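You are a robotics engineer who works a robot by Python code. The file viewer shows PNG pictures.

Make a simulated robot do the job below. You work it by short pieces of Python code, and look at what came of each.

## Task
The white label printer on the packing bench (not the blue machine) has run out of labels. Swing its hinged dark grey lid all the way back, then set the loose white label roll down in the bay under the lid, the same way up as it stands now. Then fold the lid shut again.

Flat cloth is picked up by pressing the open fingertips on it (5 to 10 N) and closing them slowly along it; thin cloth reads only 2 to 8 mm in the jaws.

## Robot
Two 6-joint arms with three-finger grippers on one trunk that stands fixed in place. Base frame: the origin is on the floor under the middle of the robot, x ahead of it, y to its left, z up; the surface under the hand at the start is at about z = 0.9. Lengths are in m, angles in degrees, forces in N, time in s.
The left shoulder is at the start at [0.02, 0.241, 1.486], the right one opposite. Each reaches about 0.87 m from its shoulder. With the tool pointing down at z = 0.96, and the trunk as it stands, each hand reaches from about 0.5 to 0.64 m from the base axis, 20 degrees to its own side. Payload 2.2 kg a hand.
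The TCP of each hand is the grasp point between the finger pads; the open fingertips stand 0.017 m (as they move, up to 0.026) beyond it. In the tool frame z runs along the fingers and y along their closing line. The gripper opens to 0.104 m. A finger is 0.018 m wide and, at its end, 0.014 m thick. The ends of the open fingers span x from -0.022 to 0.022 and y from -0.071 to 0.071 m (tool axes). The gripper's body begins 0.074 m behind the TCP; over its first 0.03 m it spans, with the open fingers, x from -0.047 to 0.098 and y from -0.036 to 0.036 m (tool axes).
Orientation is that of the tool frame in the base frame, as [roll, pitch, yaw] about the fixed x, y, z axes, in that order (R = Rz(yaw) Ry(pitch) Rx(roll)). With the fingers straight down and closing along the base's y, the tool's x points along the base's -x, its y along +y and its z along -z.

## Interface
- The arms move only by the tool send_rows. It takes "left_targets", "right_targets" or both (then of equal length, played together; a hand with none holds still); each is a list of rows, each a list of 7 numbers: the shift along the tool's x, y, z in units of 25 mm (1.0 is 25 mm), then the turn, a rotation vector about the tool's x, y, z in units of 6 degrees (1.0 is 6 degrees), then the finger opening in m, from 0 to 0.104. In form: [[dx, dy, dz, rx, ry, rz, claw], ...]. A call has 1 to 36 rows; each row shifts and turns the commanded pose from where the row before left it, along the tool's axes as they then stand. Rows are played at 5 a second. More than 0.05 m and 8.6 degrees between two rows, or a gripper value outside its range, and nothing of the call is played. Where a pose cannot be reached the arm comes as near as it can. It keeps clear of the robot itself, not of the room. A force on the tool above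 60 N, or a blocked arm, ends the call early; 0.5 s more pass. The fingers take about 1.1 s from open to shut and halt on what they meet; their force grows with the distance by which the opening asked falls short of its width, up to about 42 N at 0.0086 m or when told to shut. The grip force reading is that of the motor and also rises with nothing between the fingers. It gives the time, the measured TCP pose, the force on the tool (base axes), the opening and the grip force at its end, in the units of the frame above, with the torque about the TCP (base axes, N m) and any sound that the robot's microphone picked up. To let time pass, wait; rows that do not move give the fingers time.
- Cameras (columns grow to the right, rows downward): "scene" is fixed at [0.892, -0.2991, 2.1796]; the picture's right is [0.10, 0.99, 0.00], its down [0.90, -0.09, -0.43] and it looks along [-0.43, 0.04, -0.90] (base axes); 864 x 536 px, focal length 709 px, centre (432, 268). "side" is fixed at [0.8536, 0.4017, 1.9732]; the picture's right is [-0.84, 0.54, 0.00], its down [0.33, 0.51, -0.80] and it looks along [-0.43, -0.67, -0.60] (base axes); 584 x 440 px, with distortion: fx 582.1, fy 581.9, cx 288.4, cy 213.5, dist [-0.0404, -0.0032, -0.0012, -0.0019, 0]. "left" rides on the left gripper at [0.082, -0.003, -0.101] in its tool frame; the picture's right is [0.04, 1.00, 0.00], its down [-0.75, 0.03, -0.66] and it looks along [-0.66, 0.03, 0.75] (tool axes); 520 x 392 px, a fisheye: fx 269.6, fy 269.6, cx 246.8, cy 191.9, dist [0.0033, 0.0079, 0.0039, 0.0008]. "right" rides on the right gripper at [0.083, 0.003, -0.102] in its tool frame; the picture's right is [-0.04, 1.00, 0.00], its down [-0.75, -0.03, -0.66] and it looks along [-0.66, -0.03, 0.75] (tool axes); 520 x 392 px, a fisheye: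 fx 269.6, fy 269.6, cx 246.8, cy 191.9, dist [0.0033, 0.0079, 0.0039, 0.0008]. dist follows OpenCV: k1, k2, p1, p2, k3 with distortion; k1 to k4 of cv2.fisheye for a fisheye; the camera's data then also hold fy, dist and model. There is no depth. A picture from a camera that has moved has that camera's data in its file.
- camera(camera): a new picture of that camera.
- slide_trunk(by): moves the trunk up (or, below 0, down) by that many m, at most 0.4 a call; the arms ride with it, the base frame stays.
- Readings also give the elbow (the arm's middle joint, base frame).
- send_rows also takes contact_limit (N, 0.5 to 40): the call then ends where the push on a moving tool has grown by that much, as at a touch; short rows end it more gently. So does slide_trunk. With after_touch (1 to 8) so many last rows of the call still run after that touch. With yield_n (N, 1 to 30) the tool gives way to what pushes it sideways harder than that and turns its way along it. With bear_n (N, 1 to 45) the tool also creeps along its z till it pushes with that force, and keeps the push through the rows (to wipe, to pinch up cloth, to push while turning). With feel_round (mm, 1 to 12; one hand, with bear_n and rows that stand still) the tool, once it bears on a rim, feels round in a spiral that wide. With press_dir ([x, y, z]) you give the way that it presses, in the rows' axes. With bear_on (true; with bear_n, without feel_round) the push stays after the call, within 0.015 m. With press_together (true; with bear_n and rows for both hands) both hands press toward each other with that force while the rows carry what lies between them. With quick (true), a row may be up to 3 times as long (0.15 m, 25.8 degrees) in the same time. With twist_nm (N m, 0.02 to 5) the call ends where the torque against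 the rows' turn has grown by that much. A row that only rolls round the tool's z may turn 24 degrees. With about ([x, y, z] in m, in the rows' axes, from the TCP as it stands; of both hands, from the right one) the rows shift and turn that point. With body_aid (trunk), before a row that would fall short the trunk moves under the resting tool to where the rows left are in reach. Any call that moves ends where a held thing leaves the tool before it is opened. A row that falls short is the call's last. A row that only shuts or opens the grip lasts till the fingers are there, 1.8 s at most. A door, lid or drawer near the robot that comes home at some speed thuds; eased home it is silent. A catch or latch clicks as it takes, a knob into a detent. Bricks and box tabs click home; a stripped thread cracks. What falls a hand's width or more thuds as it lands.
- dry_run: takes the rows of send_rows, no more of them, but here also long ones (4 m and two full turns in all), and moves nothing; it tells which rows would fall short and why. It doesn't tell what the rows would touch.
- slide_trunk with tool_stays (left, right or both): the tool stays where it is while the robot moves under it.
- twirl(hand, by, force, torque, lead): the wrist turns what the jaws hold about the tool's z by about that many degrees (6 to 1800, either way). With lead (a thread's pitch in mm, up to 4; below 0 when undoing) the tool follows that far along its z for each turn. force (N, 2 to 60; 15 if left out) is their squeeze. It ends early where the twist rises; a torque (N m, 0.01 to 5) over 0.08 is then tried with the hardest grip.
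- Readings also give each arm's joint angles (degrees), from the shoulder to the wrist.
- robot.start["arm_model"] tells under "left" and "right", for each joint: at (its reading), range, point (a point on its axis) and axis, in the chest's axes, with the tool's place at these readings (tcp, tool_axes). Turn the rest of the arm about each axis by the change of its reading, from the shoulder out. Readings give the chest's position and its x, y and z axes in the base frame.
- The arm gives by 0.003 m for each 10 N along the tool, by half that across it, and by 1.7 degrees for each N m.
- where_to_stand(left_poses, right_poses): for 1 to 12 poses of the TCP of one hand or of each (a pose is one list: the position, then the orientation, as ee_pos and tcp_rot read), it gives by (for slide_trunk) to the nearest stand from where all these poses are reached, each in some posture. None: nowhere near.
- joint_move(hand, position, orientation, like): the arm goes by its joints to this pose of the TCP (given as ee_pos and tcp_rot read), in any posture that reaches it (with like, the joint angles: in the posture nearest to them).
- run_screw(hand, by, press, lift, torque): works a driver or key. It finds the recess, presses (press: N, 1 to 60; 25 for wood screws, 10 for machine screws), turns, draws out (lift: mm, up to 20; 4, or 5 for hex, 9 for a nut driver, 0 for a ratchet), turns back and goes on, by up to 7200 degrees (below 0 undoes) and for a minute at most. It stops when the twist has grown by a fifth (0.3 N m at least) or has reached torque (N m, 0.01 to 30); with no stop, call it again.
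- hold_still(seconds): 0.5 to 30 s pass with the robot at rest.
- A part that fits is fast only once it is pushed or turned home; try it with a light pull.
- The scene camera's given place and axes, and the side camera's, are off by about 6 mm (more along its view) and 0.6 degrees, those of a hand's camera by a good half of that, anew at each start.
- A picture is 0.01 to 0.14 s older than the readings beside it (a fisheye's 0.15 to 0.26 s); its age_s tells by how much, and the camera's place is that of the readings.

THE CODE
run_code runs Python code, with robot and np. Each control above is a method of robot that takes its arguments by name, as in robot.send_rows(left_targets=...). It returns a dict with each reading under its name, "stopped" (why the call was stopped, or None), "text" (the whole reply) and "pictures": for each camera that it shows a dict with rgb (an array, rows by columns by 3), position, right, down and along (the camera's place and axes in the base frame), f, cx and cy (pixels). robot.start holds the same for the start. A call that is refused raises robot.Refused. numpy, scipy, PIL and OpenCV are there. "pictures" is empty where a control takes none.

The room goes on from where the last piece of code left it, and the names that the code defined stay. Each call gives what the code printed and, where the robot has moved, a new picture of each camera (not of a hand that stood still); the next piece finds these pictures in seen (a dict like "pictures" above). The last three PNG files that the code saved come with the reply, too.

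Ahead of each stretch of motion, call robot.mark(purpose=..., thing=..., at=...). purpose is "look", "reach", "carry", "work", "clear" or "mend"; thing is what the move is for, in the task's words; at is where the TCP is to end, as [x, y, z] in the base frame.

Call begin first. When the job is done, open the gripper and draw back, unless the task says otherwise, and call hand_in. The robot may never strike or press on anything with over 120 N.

Request:
begin()

```text
The code runs in /workdir/runs/start0.
t: 0.0
left_ee_pos: [0.6135, 0.2402, 1.184]
left_tcp_rot: [180.0, 0.0, 180.0]
left_force: [-0.1, 0.1, 0.4]
left_ft_torque: [0.01, -0.02, -0.01]
left_opening: 0.104
left_finger_force: 0.1
left_joint angles: [52.3, 0.0, 0.0, 61.0, 0.0, -113.3, 0.0]
left_elbow: [0.3105, 0.2435, 1.3022]
right_ee_pos: [0.3021, -0.3932, 1.435]
right_tcp_rot: [-180.0, 0.0, -179.9]
right_force: [-1.5, -0.5, -1.0]
right_ft_torque: [0.03, 0.0, 0.01]
right_opening: 0.1039
right_finger_force: 0.0
right_joint angles: [10.9, 124.8, 0.0, 125.4, 125.1, -80.1, 28.9]
right_elbow: [0.0124, -0.5231, 1.6828]
trunk travel left (down, up): [-0.678, 0.064]
chest position: [0.0002, -0.0004, 1.4855]
chest axes: [[1.0, 0.0, -0.0013], [0.0, 1.0, 0.0001], [0.0013, -0.0001, 1.0]]
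at 0 s; pictures: scene, right, left, side
```

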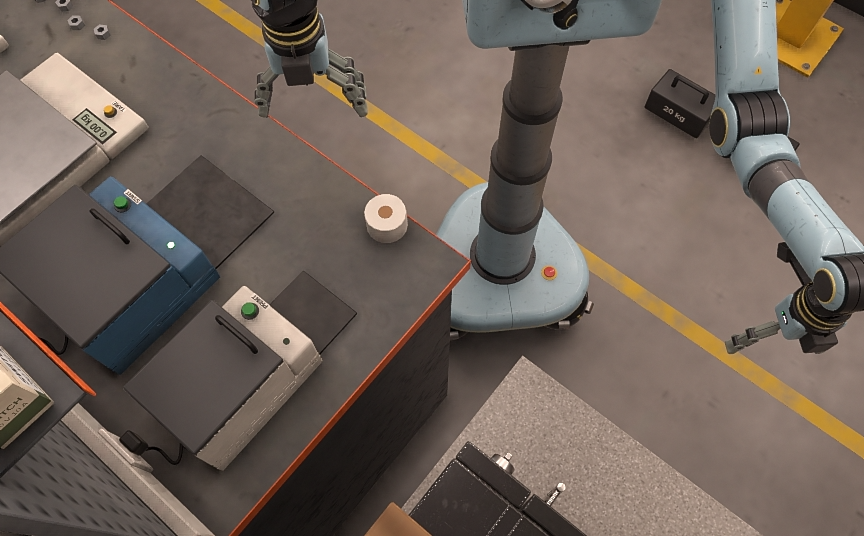

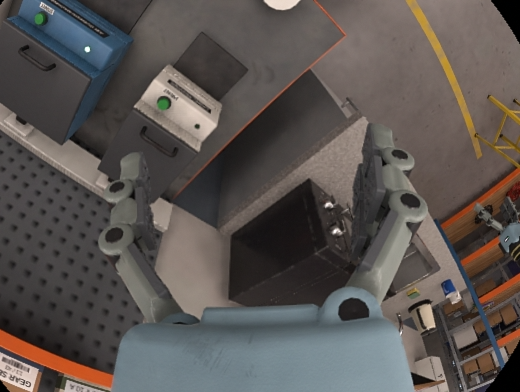

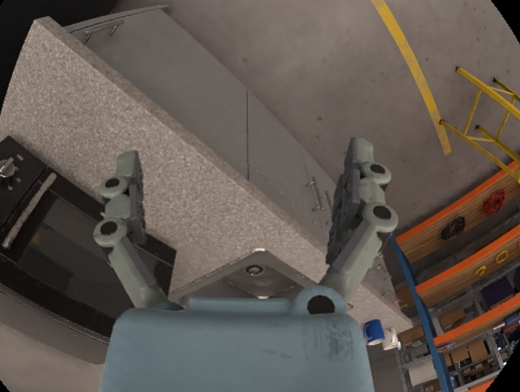

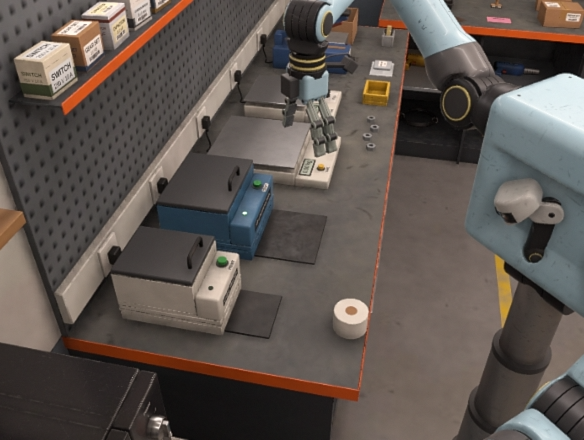

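```python
import cv2, json
from PIL import Image
print(robot.start.keys())
print(robot.start["text"])
P0=robot.start["pictures"]
for k,v in P0.items():
    print(k,{a:(b if a!='rgb' else b.shape) for a,b in v.items()})
print(json.dumps(robot.start["arm_model"],default=lambda o: np.asarray(o).tolist()))
def crop(p,box,s,name):
    x0,y0,x1,y1=box
    im=Image.fromarray(p['rgb'][y0:y1,x0:x1]).resize(((x1-x0)*s,(y1-y0)*s),Image.BICUBIC)
    im.save(name)
crop(P0['scene'],(110,250,370,490),4,'a.png')
crop(P0['side'],(90,200,390,370),4,'b.png')
crop(P0['right'],(80,0,330,220),4,'c.png')
```

```text
dict_keys(['stopped', 'text', 't', 'left_ee_pos', 'left_tcp_rot', 'left_force', 'left_ft_torque', 'left_opening', 'left_finger_force', 'left_joint angles', 'left_elbow', 'right_ee_pos', 'right_tcp_rot', 'right_force', 'right_ft_torque', 'right_opening', 'right_finger_force', 'right_joint angles', 'right_elbow', 'trunk travel left (down, up)', 'chest position', 'chest axes', 'pictures', 'arm_model'])
t: 0.0
left_ee_pos: [0.6135, 0.2402, 1.184]
left_tcp_rot: [180.0, 0.0, 180.0]
left_force: [-0.1, 0.1, 0.4]
left_ft_torque: [0.01, -0.02, -0.01]
left_opening: 0.104
left_finger_force: 0.1
left_joint angles: [52.3, 0.0, 0.0, 61.0, 0.0, -113.3, 0.0]
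left_elbow: [0.3105, 0.2435, 1.3022]
right_ee_pos: [0.3021, -0.3932, 1.435]
right_tcp_rot: [-180.0, 0.0, -179.9]
right_force: [-1.5, -0.5, -1.0]
right_ft_torque: [0.03, 0.0, 0.01]
right_opening: 0.1039
right_finger_force: 0.0
right_joint angles: [10.9, 124.8, 0.0, 125.4, 125.1, -80.1, 28.9]
right_elbow: [0.0124, -0.5231, 1.6828]
trunk travel left (down, up): [-0.678, 0.064]
chest position: [0.0002, -0.0004, 1.4855]
chest axes: [[1.0, 0.0, -0.0013], [0.0, 1.0, 0.0001], [0.0013, -0.0001, 1.0]]
scene {'position': array([ 0.892 , -0.2991,  2.1796]), 'right': array([0.0994, 0.995 , 0.    ]), 'down': array([ 0.8995, -0.0898, -0.4275]), 'along': array([-0.4254,  0.0425, -0.904 ]), 'f': 709.4, 'cx': 432.0, 'cy': 268.0, 'age_s': 0.027, 'rgb': (536, 864, 3)}
right {'position': array([ 0.2185, -0.3906,  1.5352]), 'right': array([0.0391, 0.9992, 0.0016]), 'down': array([ 0.7534, -0.0306,  0.6568]), 'along': array([ 0.6564, -0.0245, -0.7541]), 'f': 269.6, 'cx': 246.8, 'cy': 191.9, 'fy': 269.6, 'dist': array([0.0033, 0.0079, 0.0039, 0.0008]), 'model': 'fisheye', 'age_s': 0.182, 'rgb': (392, 520, 3)}
left {'position': array([0.5313, 0.2372, 1.2857]), 'right': array([-3.980e-02,  9.992e-01,  3.000e-04]), 'down': array([0.7544, 0.0299, 0.6557]), 'along': array([ 0.6552,  0.0264, -0.755 ]), 'f': 269.6, 'cx': 246.8, 'cy': 191.9, 'fy': 269.6, 'dist': array([0.0033, 0.0079, 0.0039, 0.0008]), 'model': 'fisheye', 'age_s': 0.19, 'rgb': (392, 520, 3)}
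side {'position': array([0.8536, 0.4017, 1.9732]), 'right': array([-0.8408,  0.5414,  0.    ]), 'down': array([ 0.3267,  0.5073, -0.7974]), 'along': array([-0.4317, -0.6705, -0.6034]), 'f': 582.1, 'cx': 288.4, 'cy': 213.5, 'fy': 581.9, 'dist': array([-0.0404, -0.0032, -0.0012, -0.0019,  0.    ]), 'model': 'radial', 'age_s': 0.036, 'rgb': (440, 584, 3)}
{"left": {"at": [52.28, 0.0, 0.0, 61.03, 0.0, -113.25, 0.01], "range": [[-66.0, 170.0], [-23.0, 147.0], [0.0, 0.0], [2.0, 144.0], [-164.0, 164.0], [-115.0, 115.0], [-172.0, 172.0]], "point": [[0.0195, 0.1704, 0.0002], [0.0195, 0.2413, 0.0002], [0.1009, 0.2413, -0.0627], [0.3096, 0.2413, -0.1856], [0.4147, 0.2413, -0.1734], [0.6126, 0.2413, -0.0881], [0.6126, 0.2413, -0.1431]], "axis": [[0.0, -1.0, 0.0001], [0.6116, 0.0001, 0.7912], [0.0, 0.0, 0.0], [0.0, -1.0, 0.0001], [-0.9183, 0.0, -0.396], [0.0, -1.0, 0.0001], [-0.0013, 0.0001, 1.0]], "slides": [false, false, false, false, false, false, false], "tcp": [0.6128, 0.2413, -0.3003], "tool_axes": [[-1.0, -0.0002, -0.0013], [-0.0002, 1.0, -0.0001], [0.0013, -0.0001, -1.0]]}, "right": {"at": [10.89, 124.81, 0.0, 125.43, 125.06, -80.07, 28.89], "range": [[-66.0, 170.0], [-23.0, 147.0], [0.0, 0.0], [2.0, 144.0], [-164.0, 164.0], [-115.0, 115.0], [-172.0, 172.0]], "point": [[0.0195, -0.1701, 0.0003], [0.0195, -0.241, 0.0003], [0.0083, -0.3256, 0.058], [0.0123, -0.5228, 0.1985], [0.1144, -0.4949, 0.1984], [0.3002, -0.3924, 0.1616], [0.3003, -0.3924, 0.1066]], "axis": [[0.0, -1.0, 0.0001], [-0.9819, 0.0, -0.1892], [0.0, 0.0, 0.0], [-0.1553, 0.571, 0.8061], [0.8628, 0.4759, -0.1708], [0.4831, -0.8756, 0.0008], [0.0018, 0.0001, -1.0]], "slides": [false, false, false, false, false, false, false], "tcp": [0.3006, -0.3923, -0.0506], "tool_axes": [[-1.0, 0.0001, -0.0018], [0.0001, 1.0, 0.0001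], [0.0018, 0.0001, -1.0]]}}
at 0 s; pictures: a.png, b.png, c.png
```

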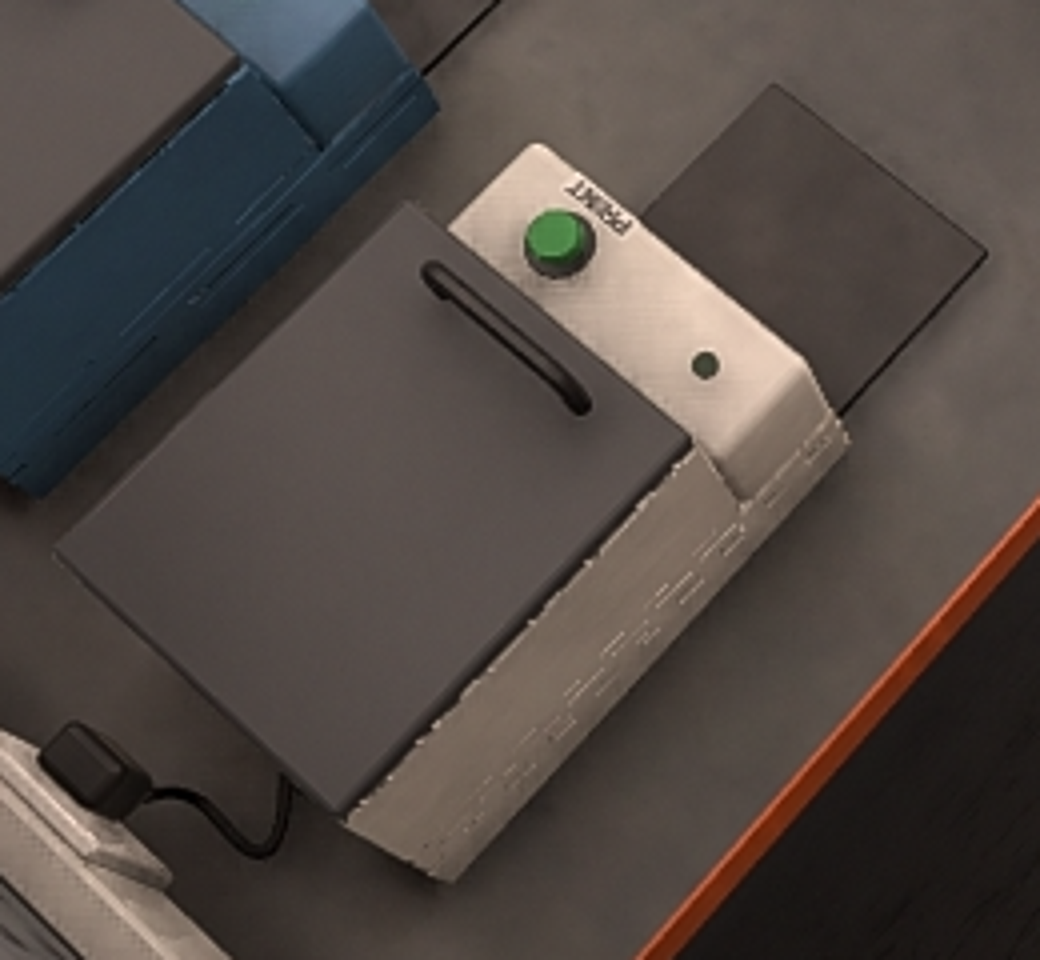

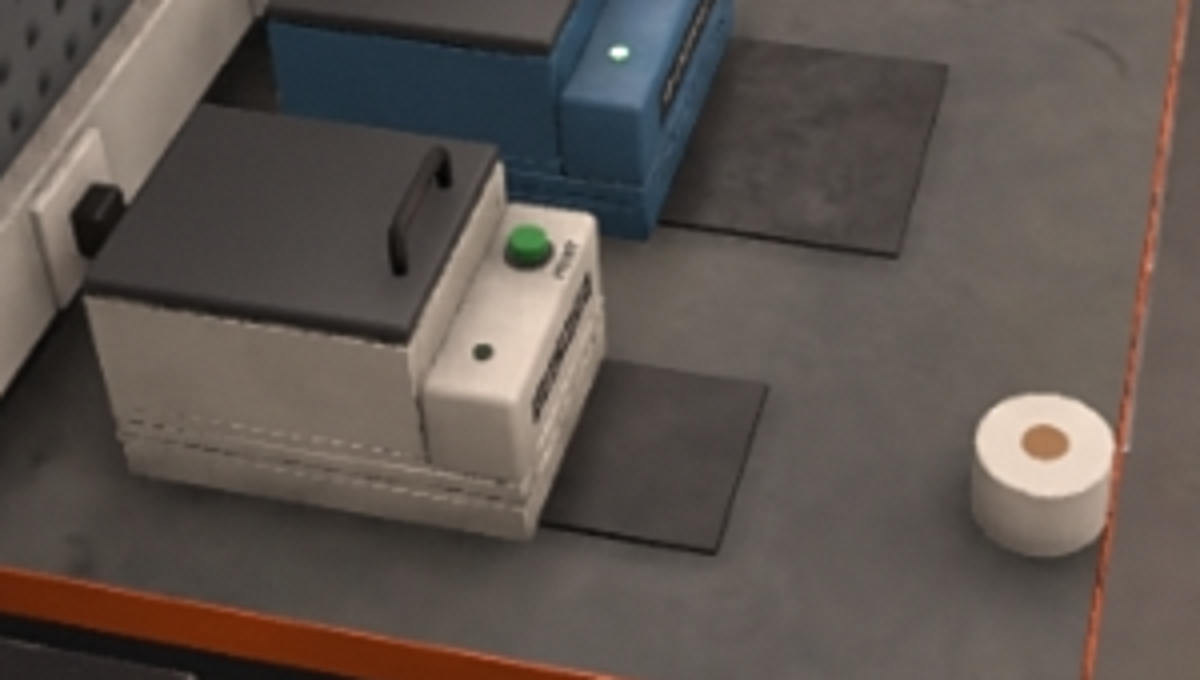

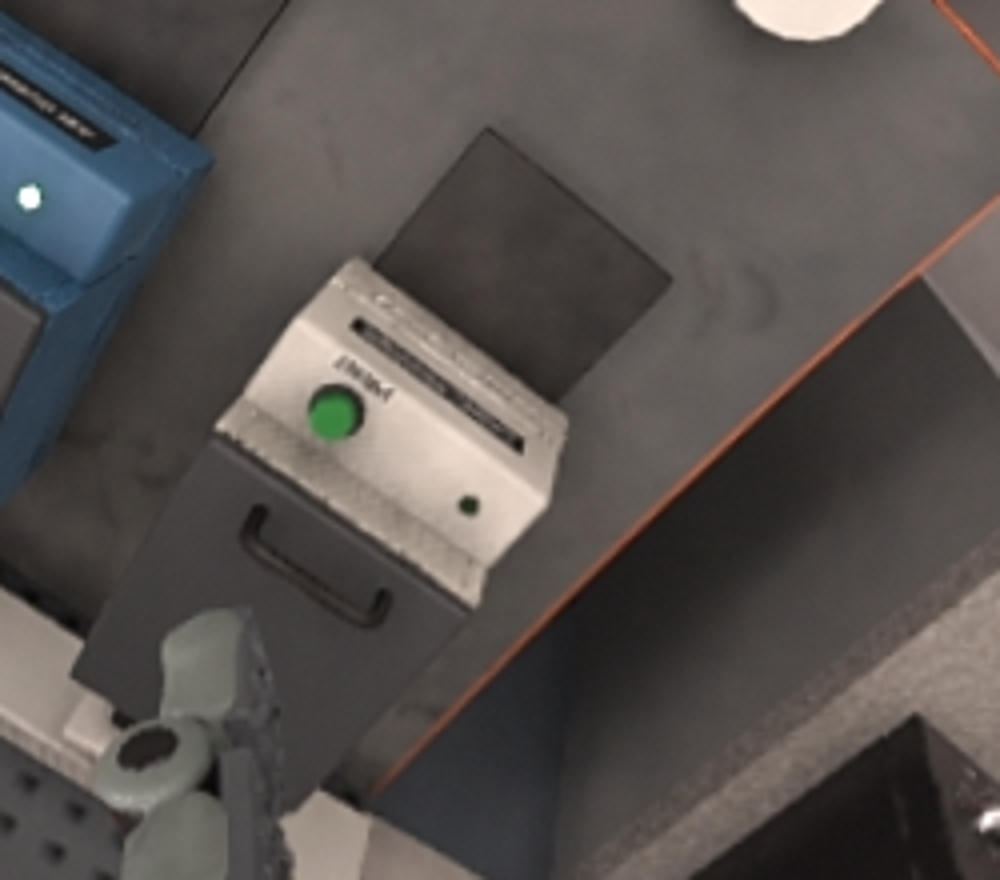

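```python
from scipy.spatial.transform import Rotation as Rot
from scipy.optimize import least_squares
np.set_printoptions(precision=4,suppress=True)
def KD(p):
    K=np.array([[p['f'],0,p['cx']],[0,p.get('fy',p['f']),p['cy']],[0,0,1.]])
    return K
def ray(p,uv):
    K=KD(p); pt=np.array([[uv]],float)
    m=p.get('model')
    if m=='fisheye': n=cv2.fisheye.undistortPoints(pt,K,np.array(p['dist'],float))[0,0]
    elif m=='radial': n=cv2.undistortPoints(pt,K,np.array(p['dist'],float))[0,0]
    else: n=[(uv[0]-p['cx'])/p['f'],(uv[1]-p['cy'])/p['f']]
    d=n[0]*p['right']+n[1]*p['down']+p['along']
    return np.array(p['position']),d/np.linalg.norm(d)
def proj(p,X):
    X=np.atleast_2d(X)-p['position']
    C=np.stack([X@p['right'],X@p['down'],X@p['along']],1)
    K=KD(p); m=p.get('model')
    if m=='fisheye':
        r=np.hypot(C[:,0],C[:,1]); th=np.arctan2(r,C[:,2]); k=p['dist']
        td=th*(1+k[0]*th**2+k[1]*th**4+k[2]*th**6+k[3]*th**8)
        return np.stack([K[0,0]*td*C[:,0]/r+K[0,2],K[1,1]*td*C[:,1]/r+K[1,2]],1)
    d=np.array(p['dist'],float) if m=='radial' else np.zeros(5)
    return cv2.projectPoints(C.reshape(-1,1,3),np.zeros(3),np.zeros(3),K,d)[0][:,0]
def tri(obs):
    A=np.zeros((3,3));b=np.zeros(3);rs=[]
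    for p,uv in obs:
        o,d=ray(p,uv);M=np.eye(3)-np.outer(d,d);A+=M;b+=M@o;rs.append((o,M))
    X=np.linalg.solve(A,b)
    return X,[round(float(np.linalg.norm(M@(X-o))*1000),1) for o,M in rs]
def onz(p,uv,z):
    o,d=ray(p,uv);return o+d*(z-o[2])/d[2]
S,D,Rr=P0['scene'],P0['side'],P0['right']
a=lambda x,y:(S,(110+x/4-.5,250+y/4-.5))
b=lambda x,y:(D,(90+x/4-.5,200+y/4-.5))
c=lambda x,y:(Rr,(80+x/4-.5,y/4-.5))
pts={'lidFL':[a(692,437),b(408,332),c(470,612)],
'lidFR':[a(410,200),b(498,146),c(214,440)],
'lidBL':[a(338,812),b(85,284)],
'lidBR':[a(53,553),b(203,104),c(73,675)],
'btn':[a(555,235),b(528,238),c(333,418)],
'led':[a(705,365),b(483,352),c(469,505)],
'matL':[a(988,253),b(717,552),c(673,280)],
'matR':[a(774,84),b(769,385),c(489,128)],
'footL':[a(582,408),b(400,270),c(384,595)],
'footR':[a(441,293),b(444,184),c(260,511)],
'baseFL':[a(850,438),b(533,540),c(568,412)],
'baseBL':[a(450,884),b(130,472)],
'roll':[(S,(385,211.5)),b(1045,442)],
}
for k,v in pts.items(): print(k,*tri(v))
crop(S,(345,175,425,255),10,'a.png')
crop(S,(200,295,280,375),10,'b.png')
crop(D,(165,220,245,290),12,'c.png')
```

```text
lidFL [ 0.5159 -0.5067  1.0669] [8.0, 9.4, 2.5]
lidFR [ 0.4022 -0.6206  1.0732] [8.5, 8.7, 3.4]
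lidBL [ 0.6557 -0.6423  1.07  ] [9.2, 9.2]
lidBR [ 0.539  -0.7595  1.0689] [7.3, 7.8, 4.5]
btn [ 0.4107 -0.5679  1.0418] [8.4, 9.4, 3.1]
led [ 0.4721 -0.5071  1.0292] [8.8, 10.0, 2.5]
matL [ 0.3865 -0.3939  0.9143] [9.3, 9.9, 0.8]
matR [ 0.2886 -0.4919  0.9175] [9.3, 9.8, 1.3]
footL [ 0.5001 -0.5501  1.0716] [7.4, 9.1, 3.2]
footR [ 0.4449 -0.6071  1.0714] [8.4, 9.0, 3.8]
baseFL [ 0.4709 -0.4629  0.9095] [9.5, 11.1, 2.2]
baseBL [ 0.6575 -0.6403  0.9163] [9.2, 9.2]
roll [ 0.2025 -0.3224  0.968 ] [10.4, 10.4]
at 0 s; pictures: a.png, b.png, c.png
```

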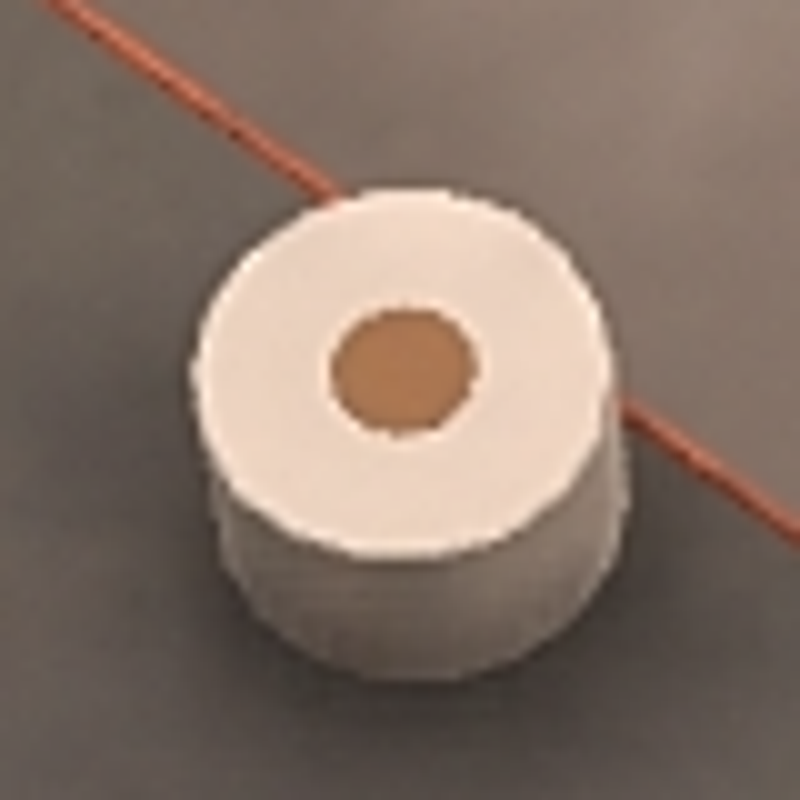

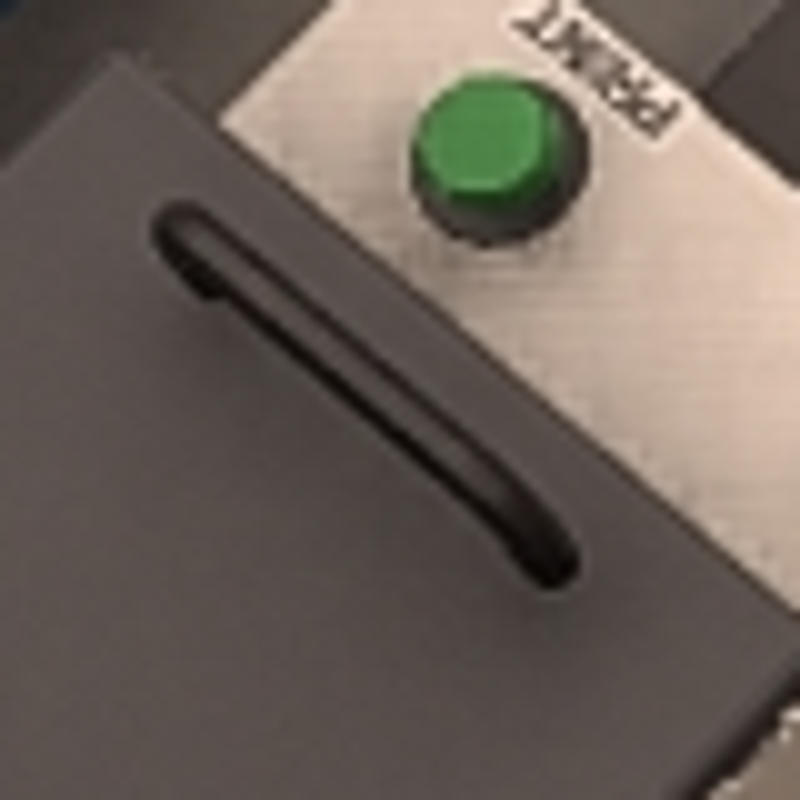

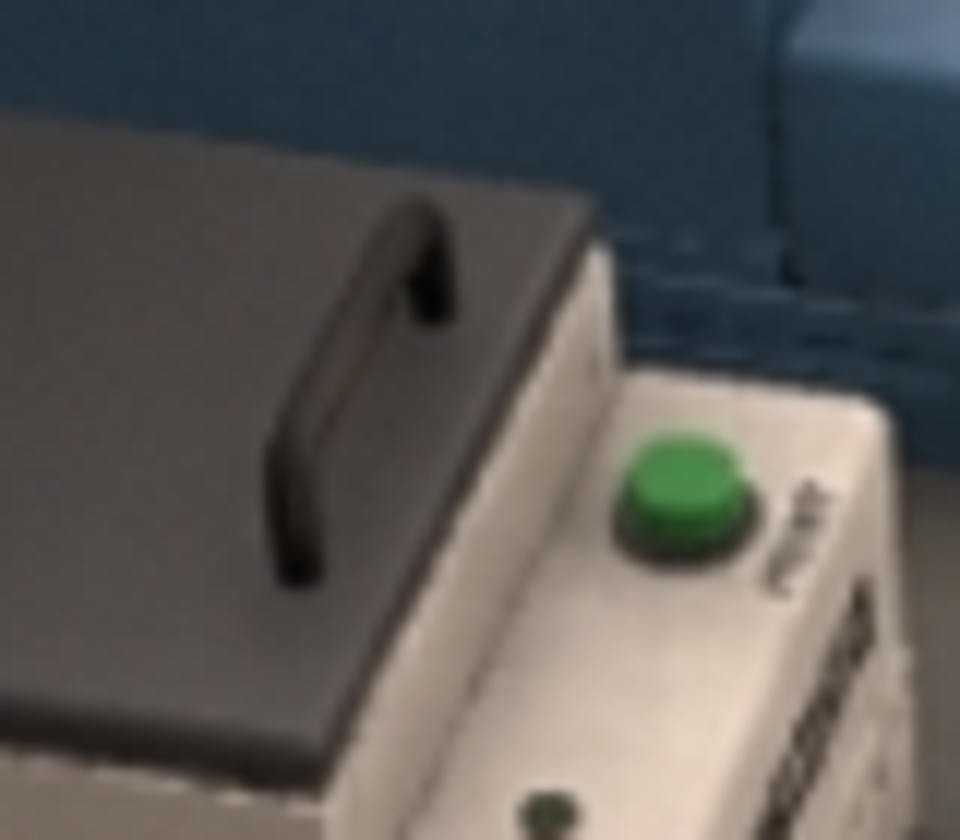

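```python
print('shelf',*tri([(S,(95,392)),(D,(63,103))]))
print('bench corner',*tri([(S,(469,261)),(D,(359,390)),(Rr,(345,35))]))
U=np.array([0.7071,-0.7071,0]);V=np.array([0.7071,0.7071,0]);Z=np.array([0,0,1.])
H=np.array([0.597,-0.701,1.062])
def L(X): return np.array([(X-H)@U,(X-H)@V,X[2]-H[2]])
def W(u,v,z): return H+u*U+v*V+z*Z
print(L(tri([(S,(95,392)),(D,(63,103))])[0]))
print('trunking end',L(onz(D,(66,335),0.912)),L(onz(D,(72,322),0.93)))
def Rtool(phi,mode):
    f=np.radians(phi); z=np.cos(f)*U-np.sin(f)*Z; up=np.sin(f)*U+np.cos(f)*Z
    y={'yup':up,'ydown':-up,'yv':V,'y-v':-V}[mode]
    return np.stack([np.cross(y,z),y,z],1)
def rpy(R): return Rot.from_matrix(R).as_euler('xyz',degrees=True)
for mode in ['yup','ydown','yv','y-v']:
  for (u,z,phi) in [(-0.175,0.035,30),(-0.175,0.035,60),(-0.175,0.035,89),(0.0,0.18,60),(0.035,0.175,60),(0.035,0.175,75),(0.08,0.16,40),(0.08,0.16,89)]:
    r=robot.where_to_stand(right_poses=[list(W(u,0,z))+list(rpy(Rtool(phi,mode)))])
    print(mode,u,z,phi,r['text'][:200].replace('\n',' | '))
crop(S,(240,0,390,130),7,'a.png')
crop(D,(260,0,370,170),6,'b.png')
crop(D,(0,0,300,360),3,'c.png')
```

```text
shelf [ 0.6793 -0.6038  1.51  ] [2.9, 2.9]
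bench corner [ 0.2967 -0.1662  0.9078] [10.2, 8.9, 1.9]
[-0.0105  0.1269  0.448 ]
trunking end [ 0.114   0.1715 -0.15  ] [ 0.1083  0.1447 -0.132 ]
yup -0.175 0.035 30 by: 0.0
yup -0.175 0.035 60 by: 0.0
yup -0.175 0.035 89 by: -0.2
yup 0.0 0.18 60 by: None
yup 0.035 0.175 60 by: None
yup 0.035 0.175 75 by: None
yup 0.08 0.16 40 by: None
yup 0.08 0.16 89 by: None
ydown -0.175 0.035 30 by: 0.0
ydown -0.175 0.035 60 by: 0.0
ydown -0.175 0.035 89 by: -0.2
ydown 0.0 0.18 60 by: None
ydown 0.035 0.175 60 by: None
ydown 0.035 0.175 75 by: None
ydown 0.08 0.16 40 by: None
ydown 0.08 0.16 89 by: None
yv -0.175 0.035 30 by: 0.0
yv -0.175 0.035 60 by: 0.0
yv -0.175 0.035 89 by: -0.2
yv 0.0 0.18 60 by: None
yv 0.035 0.175 60 by: None
yv 0.035 0.175 75 by: None
yv 0.08 0.16 40 by: None
yv 0.08 0.16 89 by: None
y-v -0.175 0.035 30 by: 0.0
y-v -0.175 0.035 60 by: 0.0
y-v -0.175 0.035 89 by: -0.2
y-v 0.0 0.18 60 by: None
y-v 0.035 0.175 60 by: None
y-v 0.035 0.175 75 by: None
y-v 0.08 0.16 40 by: None
y-v 0.08 0.16 89 by: None
at 0 s; pictures: scene, side, a.png, b.png, c.png
```

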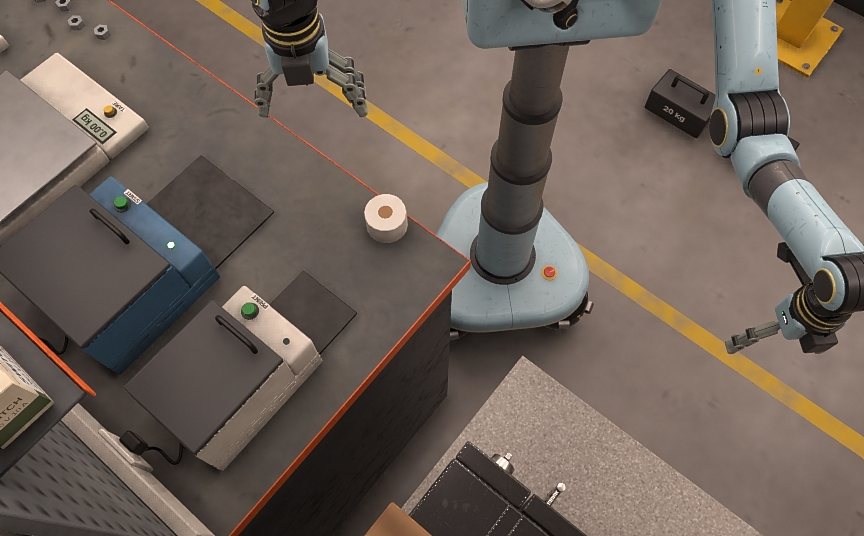

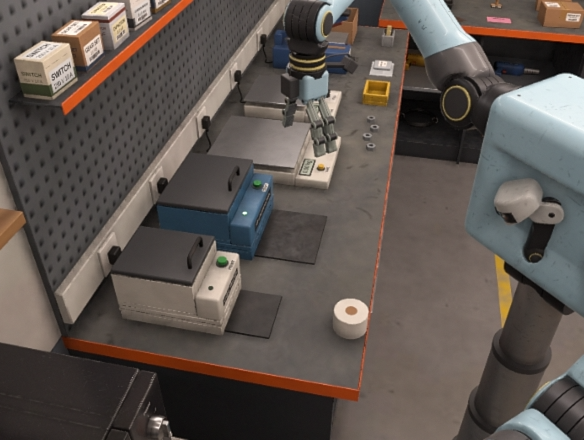

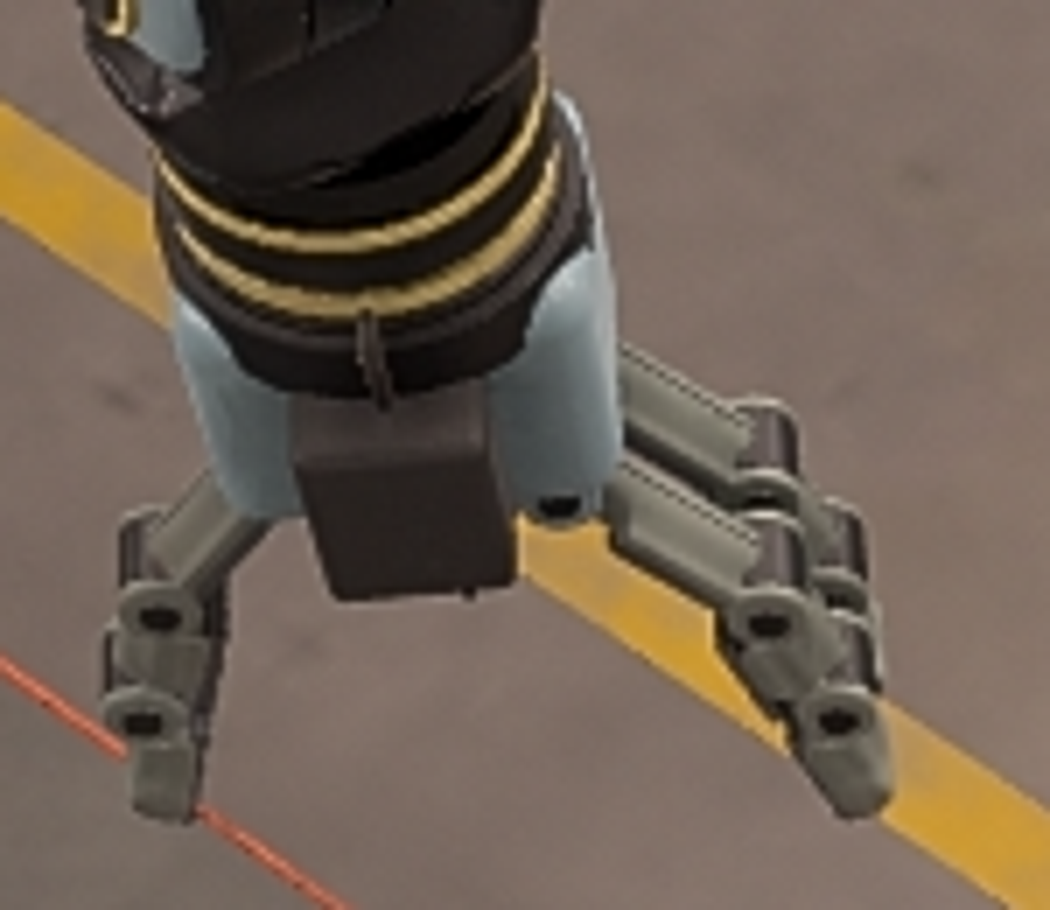

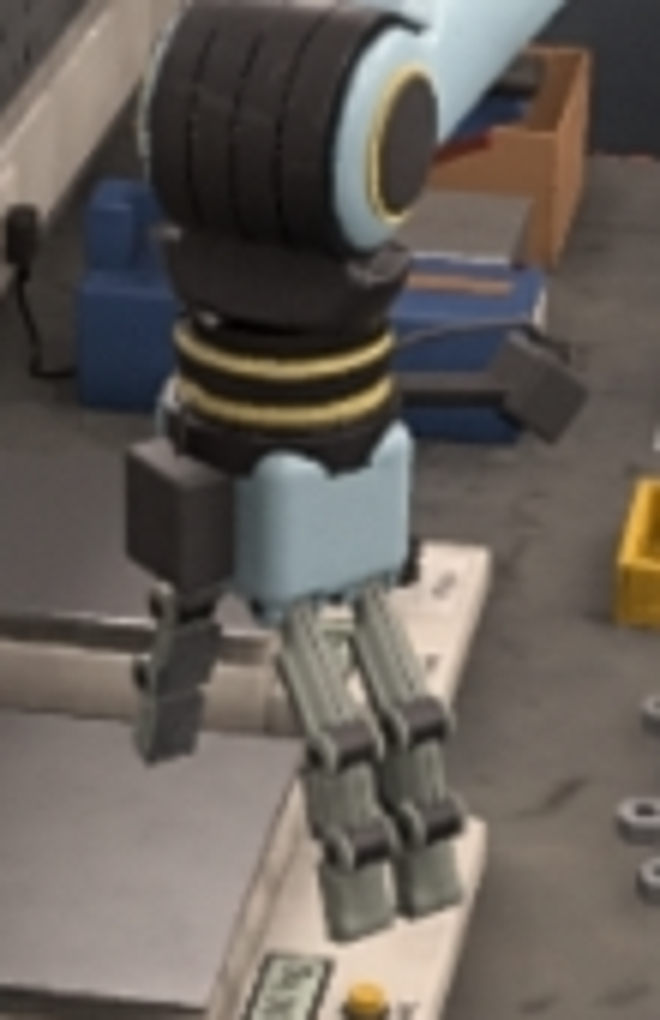

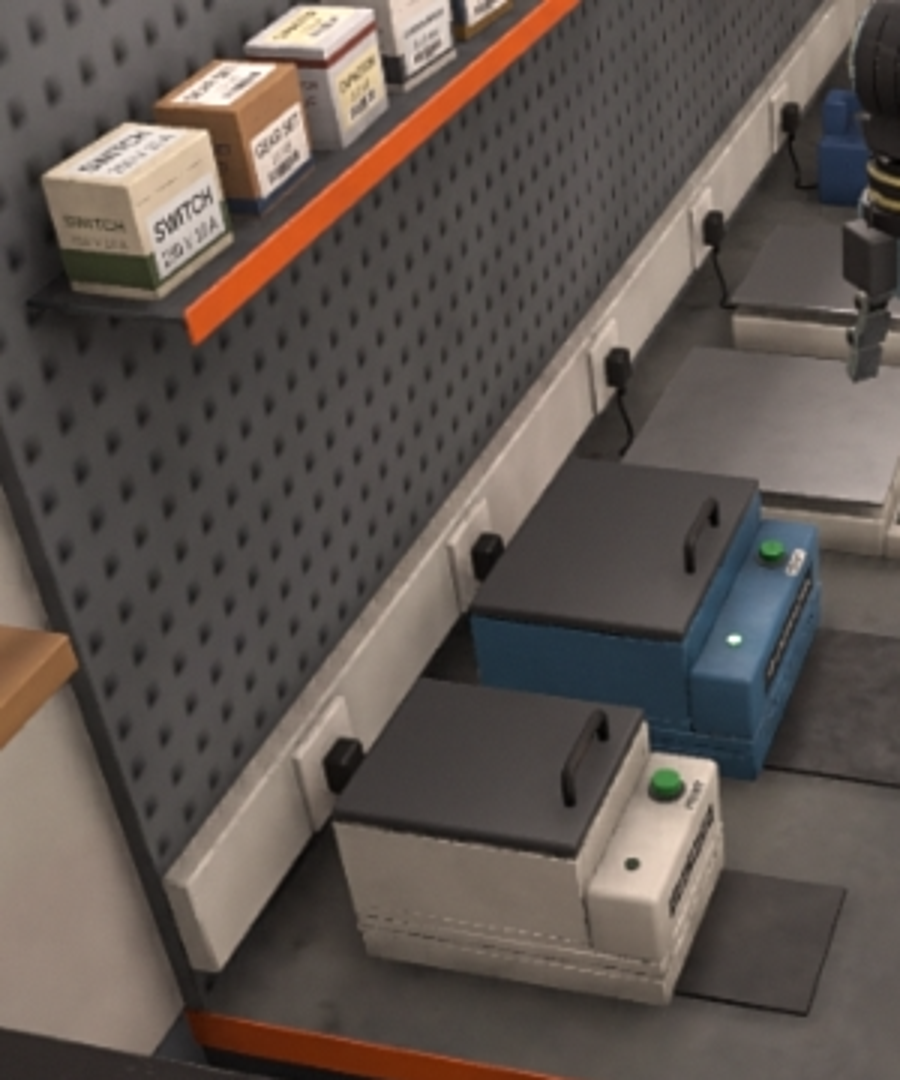

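```python
state=dict(robot.start)
def pose(st=None):
    st=st or state
    return np.array(st['right_ee_pos'],float),Rot.from_euler('xyz',st['right_tcp_rot'],degrees=True).as_matrix()
def row(p0,R0,p1,R1,g):
    return list(R0.T@(p1-p0)/0.025)+list(np.degrees(Rot.from_matrix(R0.T@R1).as_rotvec())/6)+[float(g)]
AM=robot.start['arm_model']['right']
def fk(q,chest=None):
    chest=np.array(state['chest position']) if chest is None else chest
    R=np.eye(3);t=np.zeros(3);P=[]
    for i in range(7):
        ax=np.array(AM['axis'][i]);pt=np.array(AM['point'][i])
        P.append(R@pt+t)
        if np.linalg.norm(ax)<.5: continue
        Ri=Rot.from_rotvec(ax/np.linalg.norm(ax)*np.radians(q[i]-AM['at'][i])).as_matrix()
        t=R@(pt-Ri@pt)+t;R=R@Ri
    return R@np.array(AM['tcp'])+t+chest,R@np.array(AM['tool_axes']).T,np.array(P)+chest
for e in [2,5,10,15,20,30,40,50]:
    q=list(AM['at']);q[3]=e;_,_,P=fk(q);print(e,np.linalg.norm(P[5]-P[1]))
p0,R0=pose()
SH=np.array([0.0197,-0.2414,1.4858])
for (u,z,phi) in [(0.0,0.18,60),(0.0,0.18,50),(0.0,0.2,40),(0.035,0.2,40),(0.06,0.2,30),(0.08,0.2,20),(0.0,0.24,60)]:
    R1=Rtool(phi,'yup');p1=W(u,0,z)
    r=robot.dry_run(right_targets=[row(p0,R0,p1,R1,0.05)])
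    print(u,z,phi,'wrist dist',round(np.linalg.norm(p1-0.2122*R1[:,2]-SH),4),r['text'])
print(r.keys())
```

```text
2 0.660956451595973
5 0.6620215154115724
10 0.6627897486768937
15 0.6622983258298644
20 0.6605481867868598
30 0.6532875516591244
40 0.641063375541874
50 0.6239691825808604
0.0 0.18 60 wrist dist 0.6354 right hand would fall short: row 1 (row 1: joint 1 at its end (1 is at the shoulder); short by 0.008 m and 2.0 degrees; another posture of the arm reaches the last pose; with body_aid the robot looks for a place from which the rows are in reach)
0.0 0.18 50 wrist dist 0.608 right hand would fall short: row 1 (row 1: the arm can't take that pose from this posture; short by 0.356 m and 105.0 degrees; another posture of the arm reaches the last pose; with body_aid the robot looks for a place from which the rows are in reach)
0.0 0.2 40 wrist dist 0.5833 right hand would fall short: row 1 (row 1: the arm can't take that pose from this posture; short by 0.378 m and 115.0 degrees; another posture of the arm reaches the last pose; with body_aid the robot looks for a place from which the rows are in reach)
0.035 0.2 40 wrist dist 0.6176 right hand would fall short: row 1 (row 1: the arm can't take that pose from this posture; short by 0.396 m and 113.0 degrees; another posture of the arm reaches the last pose; with body_aid the robot looks for a place from which the rows are in reach)
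0.06 0.2 30 wrist dist 0.6262 right hand would fall short: row 1 (row 1: the arm can't take that pose from this posture; short by 0.435 m and 119.0 degrees; another posture of the arm reaches the last pose; with body_aid the robot looks for a place from which the rows are in reach)
0.08 0.2 20 wrist dist 0.6376 right hand would fall short: row 1 (row 1: the arm can't take that pose from this posture; short by 0.47 m and 126.0 degrees; another posture of the arm reaches the last pose; with body_aid the robot looks for a place from which the rows are in reach)
0.0 0.24 60 wrist dist 0.6326 every row is in reach
dict_keys(['stopped', 'text', 'every row is in reach', 'pictures'])
at 0 s; pictures: scene, side
```

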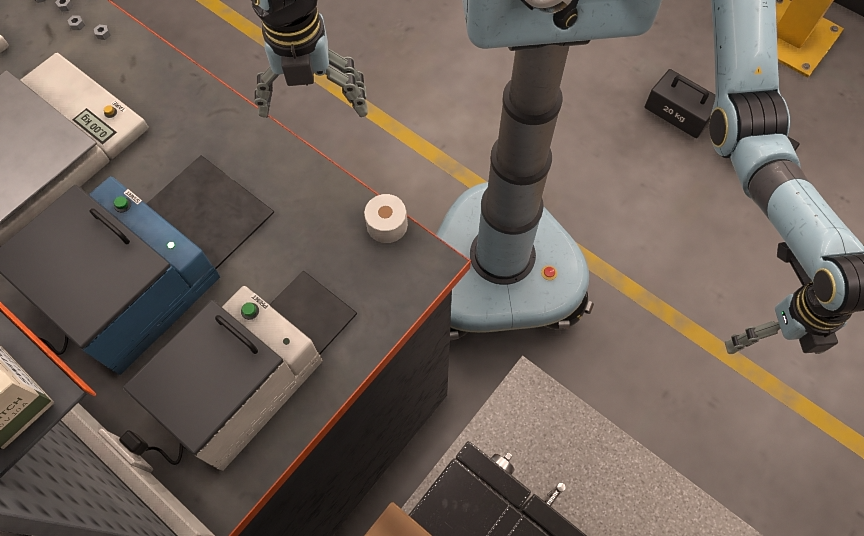

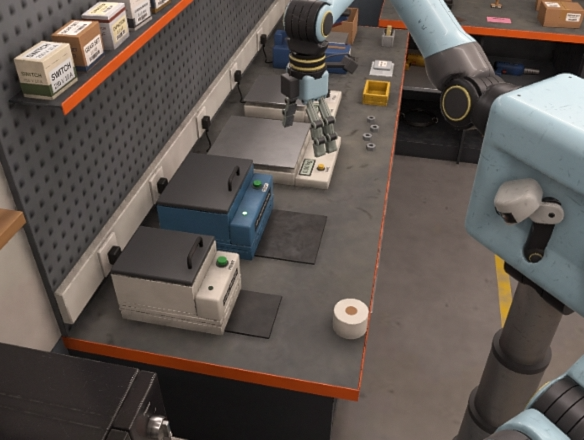

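```python
IDX=[0,1,3,4,5,6]
LO=np.array([AM['range'][i][0] for i in IDX]);HI=np.array([AM['range'][i][1] for i in IDX])
AX=[np.array(AM['axis'][i])/max(np.linalg.norm(AM['axis'][i]),1e-9) for i in range(7)];PT=[np.array(x) for x in AM['point']]
def rod(k,t):
    K=np.array([[0,-k[2],k[1]],[k[2],0,-k[0]],[-k[1],k[0],0]]);return np.eye(3)+np.sin(t)*K+(1-np.cos(t))*K@K
TA=np.array(AM['tool_axes']).T;TC=np.array(AM['tcp'])
def fk6(x):
    R=np.eye(3);t=np.zeros(3)
    for j,i in enumerate(IDX):
        Ri=rod(AX[i],np.radians(x[j]-AM['at'][i]));t=R@(PT[i]-Ri@PT[i])+t;R=R@Ri
    return R@TC+t,R@TA
def ik(p,R,x0,cz):
    c=np.array([0.0002,-0.0004,cz])
    def f(x):
        pp,RR=fk6(x);return np.r_[pp+c-p,0.2*(RR-R).ravel()]
    s=least_squares(f,x0,method='lm',max_nfev=300)
    x=(s.x+180)%360-180
    return x,np.linalg.norm(s.fun)
def show(x,e): return f"{np.round(x).astype(int)} m={np.min(np.minimum(x-LO,HI-x)):.0f}"+(" FAIL" if e>1e-3 else "")
up0=np.array([-30,135,60,120,-70,0.]);dn0=np.array([50,35,50,40,-70,0.])
ROLL=np.array([0.2025,-0.3224,0.95])
keys=[('handle',W(-0.18,0,0.04),30),('45',W(-0.10,0,0.155),50),('80',W(0.003,0,0.188),62),('90',W(0.015,0,0.2),57),('105',W(0.055,0,0.2),42),('strad',W(0.05,0,0.17),40),('overbay',W(-0.11,0,0.08),80),('bay',W(-0.1,0,-0.07),80),('roll',ROLL,80),('overroll',ROLL+[0,0,.15],80)]
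for dz in [0,-0.1,-0.2,-0.3]:
  print('trunk',dz)
  for n,p,phi in keys:
    print('  ',n.ljust(9),'UP',show(*ik(p,Rtool(phi,'yup'),up0,1.4855+dz)).ljust(46),'DN',show(*ik(p,Rtool(phi,'yup'),dn0,1.4855+dz)))
```

```text
trunk 0
   handle    UP [ -6  40 100 -13 -59 157] m=15                 DN [ -6  40 100 -13 -59 157] m=15
   45        UP [ -50  130   89   60  -28 -165] m=7            DN [ -50  130   89   60  -28 -165] m=7
   80        UP [-72 140  38 159 -39 107] m=-6                 DN [ 61  40  38  12 -77 104] m=36
   90        UP [-70 140  41 154 -33 111] m=-4                 DN [ 60  40  41  12 -74 105] m=39
   105       UP [-75 140  40 139 -17 127] m=-9                 DN [ 56  40  40   8 -56 108] m=38
   strad     UP [-78 140  43 123 -12 144] m=-12                DN [ 51  40  43   8 -52 111] m=41
   overbay   UP [-71 139  58 158 -39 110] m=-5                 DN [ 39  41  58  28 -94 113] m=21
   bay       UP [-115  147   11 -166  -49   97] m=-49 FAIL     DN [ 53  33  11  18 -60 101] m=9 FAIL
   roll      UP [  74   13 -102 -177  -36  -60] m=-104         DN [-34  16 124   6 -83 145] m=20
   overroll  UP [ 102   25 -127 -166  -36  -82] m=-129         DN [ -30   37  148   23 -106  164] m=-4
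trunk -0.1
   handle    UP [ -5  54 112   0 -71 159] m=13                 DN [ -5  54 112   0 -71 159] m=13
   45        UP [-33 127  92  76 -38 173] m=-1                 DN [ 31  53  92  26 -92 128] m=23
   80        UP [-61 140  38 153 -49 108] m=5                  DN [ 73  40  38   7 -86 101] m=29
   90        UP [-59 140  41 149 -43 111] m=7                  DN [ 71  40  41   7 -83 101] m=32
   105       UP [-62 139  43 135 -26 124] m=4                  DN [ 66  41  43   6 -66 104] m=41
   strad     UP [-62 139  49 121 -20 138] m=4                  DN [ 58  41  49   8 -64 107] m=47
   overbay   UP [-55 136  64 146 -48 117] m=11                 DN [  46   44   64   28 -106  113] m=9
   bay       UP [-83 141  47 171 -39 102] m=-17                DN [ 41  39  47  25 -85 110] m=30
   roll      UP [ 158  160 -119 -170  -90  144] m=-121         DN [-33  28 141  14 -99 155] m=3
   overroll  UP [ 130   38 -138 -131  -35 -124] m=-140         DN [ -19   69  159   54 -104 -165] m=-15
trunk -0.2
   handle    UP [ -1  70 119  15 -80 164] m=8                  DN [ -1  70 119  15 -80 164] m=8
   45        UP [-22 129  89  90 -45 157] m=15                 DN [-22 129  89  90 -45 157] m=15
   80        UP [-60 143  22 157 -65 102] m=4                  DN [ 93  37  22  -6 -87  96] m=20
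   90        UP [-57 143  27 153 -58 104] m=4                  DN [ 91  37  27  -5 -85  97] m=25
   105       UP [-86 143 -15 171 -61  98] m=-20                DN [ 82  39  36  -1 -72  99] m=34
   strad     UP [-53 140  46 129 -30 125] m=7                  DN [ 71  40  46   3 -72 102] m=43
   overbay   UP [-44 136  63 143 -59 117] m=11                 DN [  59   44   63   22 -117  110] m=-2
   bay       UP [-65 138  58 155 -44 111] m=1                  DN [ 45  42  58  26 -99 112] m=16
   roll      UP [ 115   31 -133 -153  -35  -99] m=-135         DN [ -26   50  154   36 -109  178] m=-10
   overroll  UP [-150  136 -140   72  145    4] m=-142         DN [   8   90  162   89  -97 -154] m=-18 FAIL
trunk -0.3
   handle    UP [  -4  102  121   37  -73 -179] m=-7           DN [ 12  78 121  28 -87 159] m=13
   45        UP [-16 136  82 106 -51 143] m=11                 DN [-16 136  82 106 -51 143] m=11
   80        UP [-58 145  11 157 -76  99] m=2 FAIL             DN [110  35  11 -15 -86  95] m=9 FAIL
   90        UP [-57 145  11 156 -71  99] m=2 FAIL             DN [110  35  11 -16 -82  96] m=9 FAIL
   105       UP [-61 145  11 155 -55 101] m=2 FAIL             DN [107  35  11 -16 -66  96] m=9 FAIL
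   strad     UP [-76 144 -10 165 -62  97] m=-12                DN [ 92  37  31  -7 -73  96] m=29
   overbay   UP [-38 140  54 145 -72 114] m=7                  DN [  77   40   54    9 -124  102] m=-9
   bay       UP [-51 137  60 147 -54 115] m=10                 DN [  55   43   60   23 -110  110] m=5
   roll      UP [ 149   43 -140 -105  -40 -149] m=-142         DN [ -10   90  161   72  -92 -153] m=-17 FAIL
   overroll  UP [  25  129  154  121  -72 -174] m=-10          DN [  25  129  154  121  -72 -174] m=-10
at 0 s; pictures: none, as the robot has not moved
```

```python
Rg=Rtool(45,'ydown'); ppre=W(-0.175,0,0.039)-0.075*Rg[:,2]
x1,e=ik(ppre,Rg,np.array([0,45,100,0,-70,-20.]),1.4855);print(show(x1,e),ppre,rpy(Rg))
x0=np.array(state['right_joint angles'])[IDX]
for s in np.linspace(0,1,11):
    x=x0+(x1-x0)*s;q=np.insert(x,2,0);p,R,P=fk(q);print(round(s,1),p,'elbow',P[3],'wrist',P[5],'z',R[:,2])
```

```text
[ -7  54 115  13 -78 -23] m=29 [ 0.4358 -0.5398  1.154 ] [-135.    0. -135.]
0.0 [ 0.3008 -0.3927  1.435 ] elbow [ 0.0125 -0.5232  1.684 ] wrist [ 0.3004 -0.3929  1.6472] z [ 0.0015  0.0007 -1.    ]
0.1 [ 0.3276 -0.4177  1.4103] elbow [ 0.0245 -0.5453  1.6482] wrist [ 0.311  -0.4093  1.6217] z [ 0.0783 -0.0398 -0.9961]
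0.2 [ 0.3537 -0.4402  1.3843] elbow [ 0.0346 -0.5627  1.6096] wrist [ 0.3205 -0.4238  1.5933] z [ 0.1566 -0.0775 -0.9846]
0.3 [ 0.3779 -0.4603  1.3572] elbow [ 0.0424 -0.5751  1.5686] wrist [ 0.3285 -0.436   1.5621] z [ 0.2331 -0.115  -0.9656]
0.4 [ 0.3994 -0.4783  1.3292] elbow [ 0.0476 -0.5825  1.5261] wrist [ 0.3349 -0.4455  1.5287] z [ 0.3045 -0.1547 -0.9399]
0.5 [ 0.4174 -0.4942  1.3004] elbow [ 0.0502 -0.5846  1.4828] wrist [ 0.3393 -0.4521  1.4932] z [ 0.3678 -0.1987 -0.9084]
0.6 [ 0.4311 -0.5082  1.2711] elbow [ 0.0501 -0.5815  1.4395] wrist [ 0.3418 -0.4556  1.4563] z [ 0.4208 -0.2482 -0.8725]
0.7 [ 0.44   -0.52    1.2415] elbow [ 0.0472 -0.5732  1.3969] wrist [ 0.3421 -0.4556  1.4184] z [ 0.4615 -0.3038 -0.8335]
0.8 [ 0.4438 -0.5294  1.2118] elbow [ 0.0417 -0.5598  1.3559] wrist [ 0.3402 -0.452   1.38  ] z [ 0.4887 -0.3651 -0.7924]
0.9 [ 0.4424 -0.5361  1.1825] elbow [ 0.0339 -0.5415  1.3171] wrist [ 0.336  -0.4447  1.3417] z [ 0.5015 -0.431  -0.7502]
1.0 [ 0.4358 -0.5398  1.154 ] elbow [ 0.0239 -0.5187  1.2812] wrist [ 0.3297 -0.4337  1.3041] z [ 0.5    -0.5    -0.7071]
at 0 s; pictures: none, as the robot has not moved
```

```python
def upd(r,quiet=False):
    for k,v in r.items():
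        if k not in('pictures',): state[k]=v
    if not quiet:
        print('\n'.join(l for l in r['text'].split('\n') if not l.startswith('left_')))
robot.mark(purpose="reach",thing="handle of the label printer's lid",at=[float(v) for v in W(-0.175,0,0.039)])
r=robot.joint_move(hand='right',position=[float(v) for v in ppre],orientation=[float(v) for v in rpy(Rg)],like=[float(v) for v in np.insert(x1,2,0)])
upd(r)
```

```text
t: 3.1
right_ee_pos: [0.4362, -0.5398, 1.1523]
right_tcp_rot: [-135.1, 0.2, -135.1]
right_force: [-0.5, 0.3, -0.2]
right_ft_torque: [0.0, 0.0, -0.01]
right_opening: 0.1039
right_finger_force: 0.0
right_joint angles: [-7.6, 54.5, 0.0, 115.0, 13.5, -78.0, -22.7]
right_elbow: [0.0258, -0.5222, 1.2798]
trunk travel left (down, up): [-0.678, 0.064]
chest position: [0.0012, 0.0004, 1.484]
chest axes: [[1.0, 0.0, -0.0014], [0.0, 1.0, 0.0001], [0.0014, -0.0001, 1.0]]
at 3 s; pictures: scene, right, side
```

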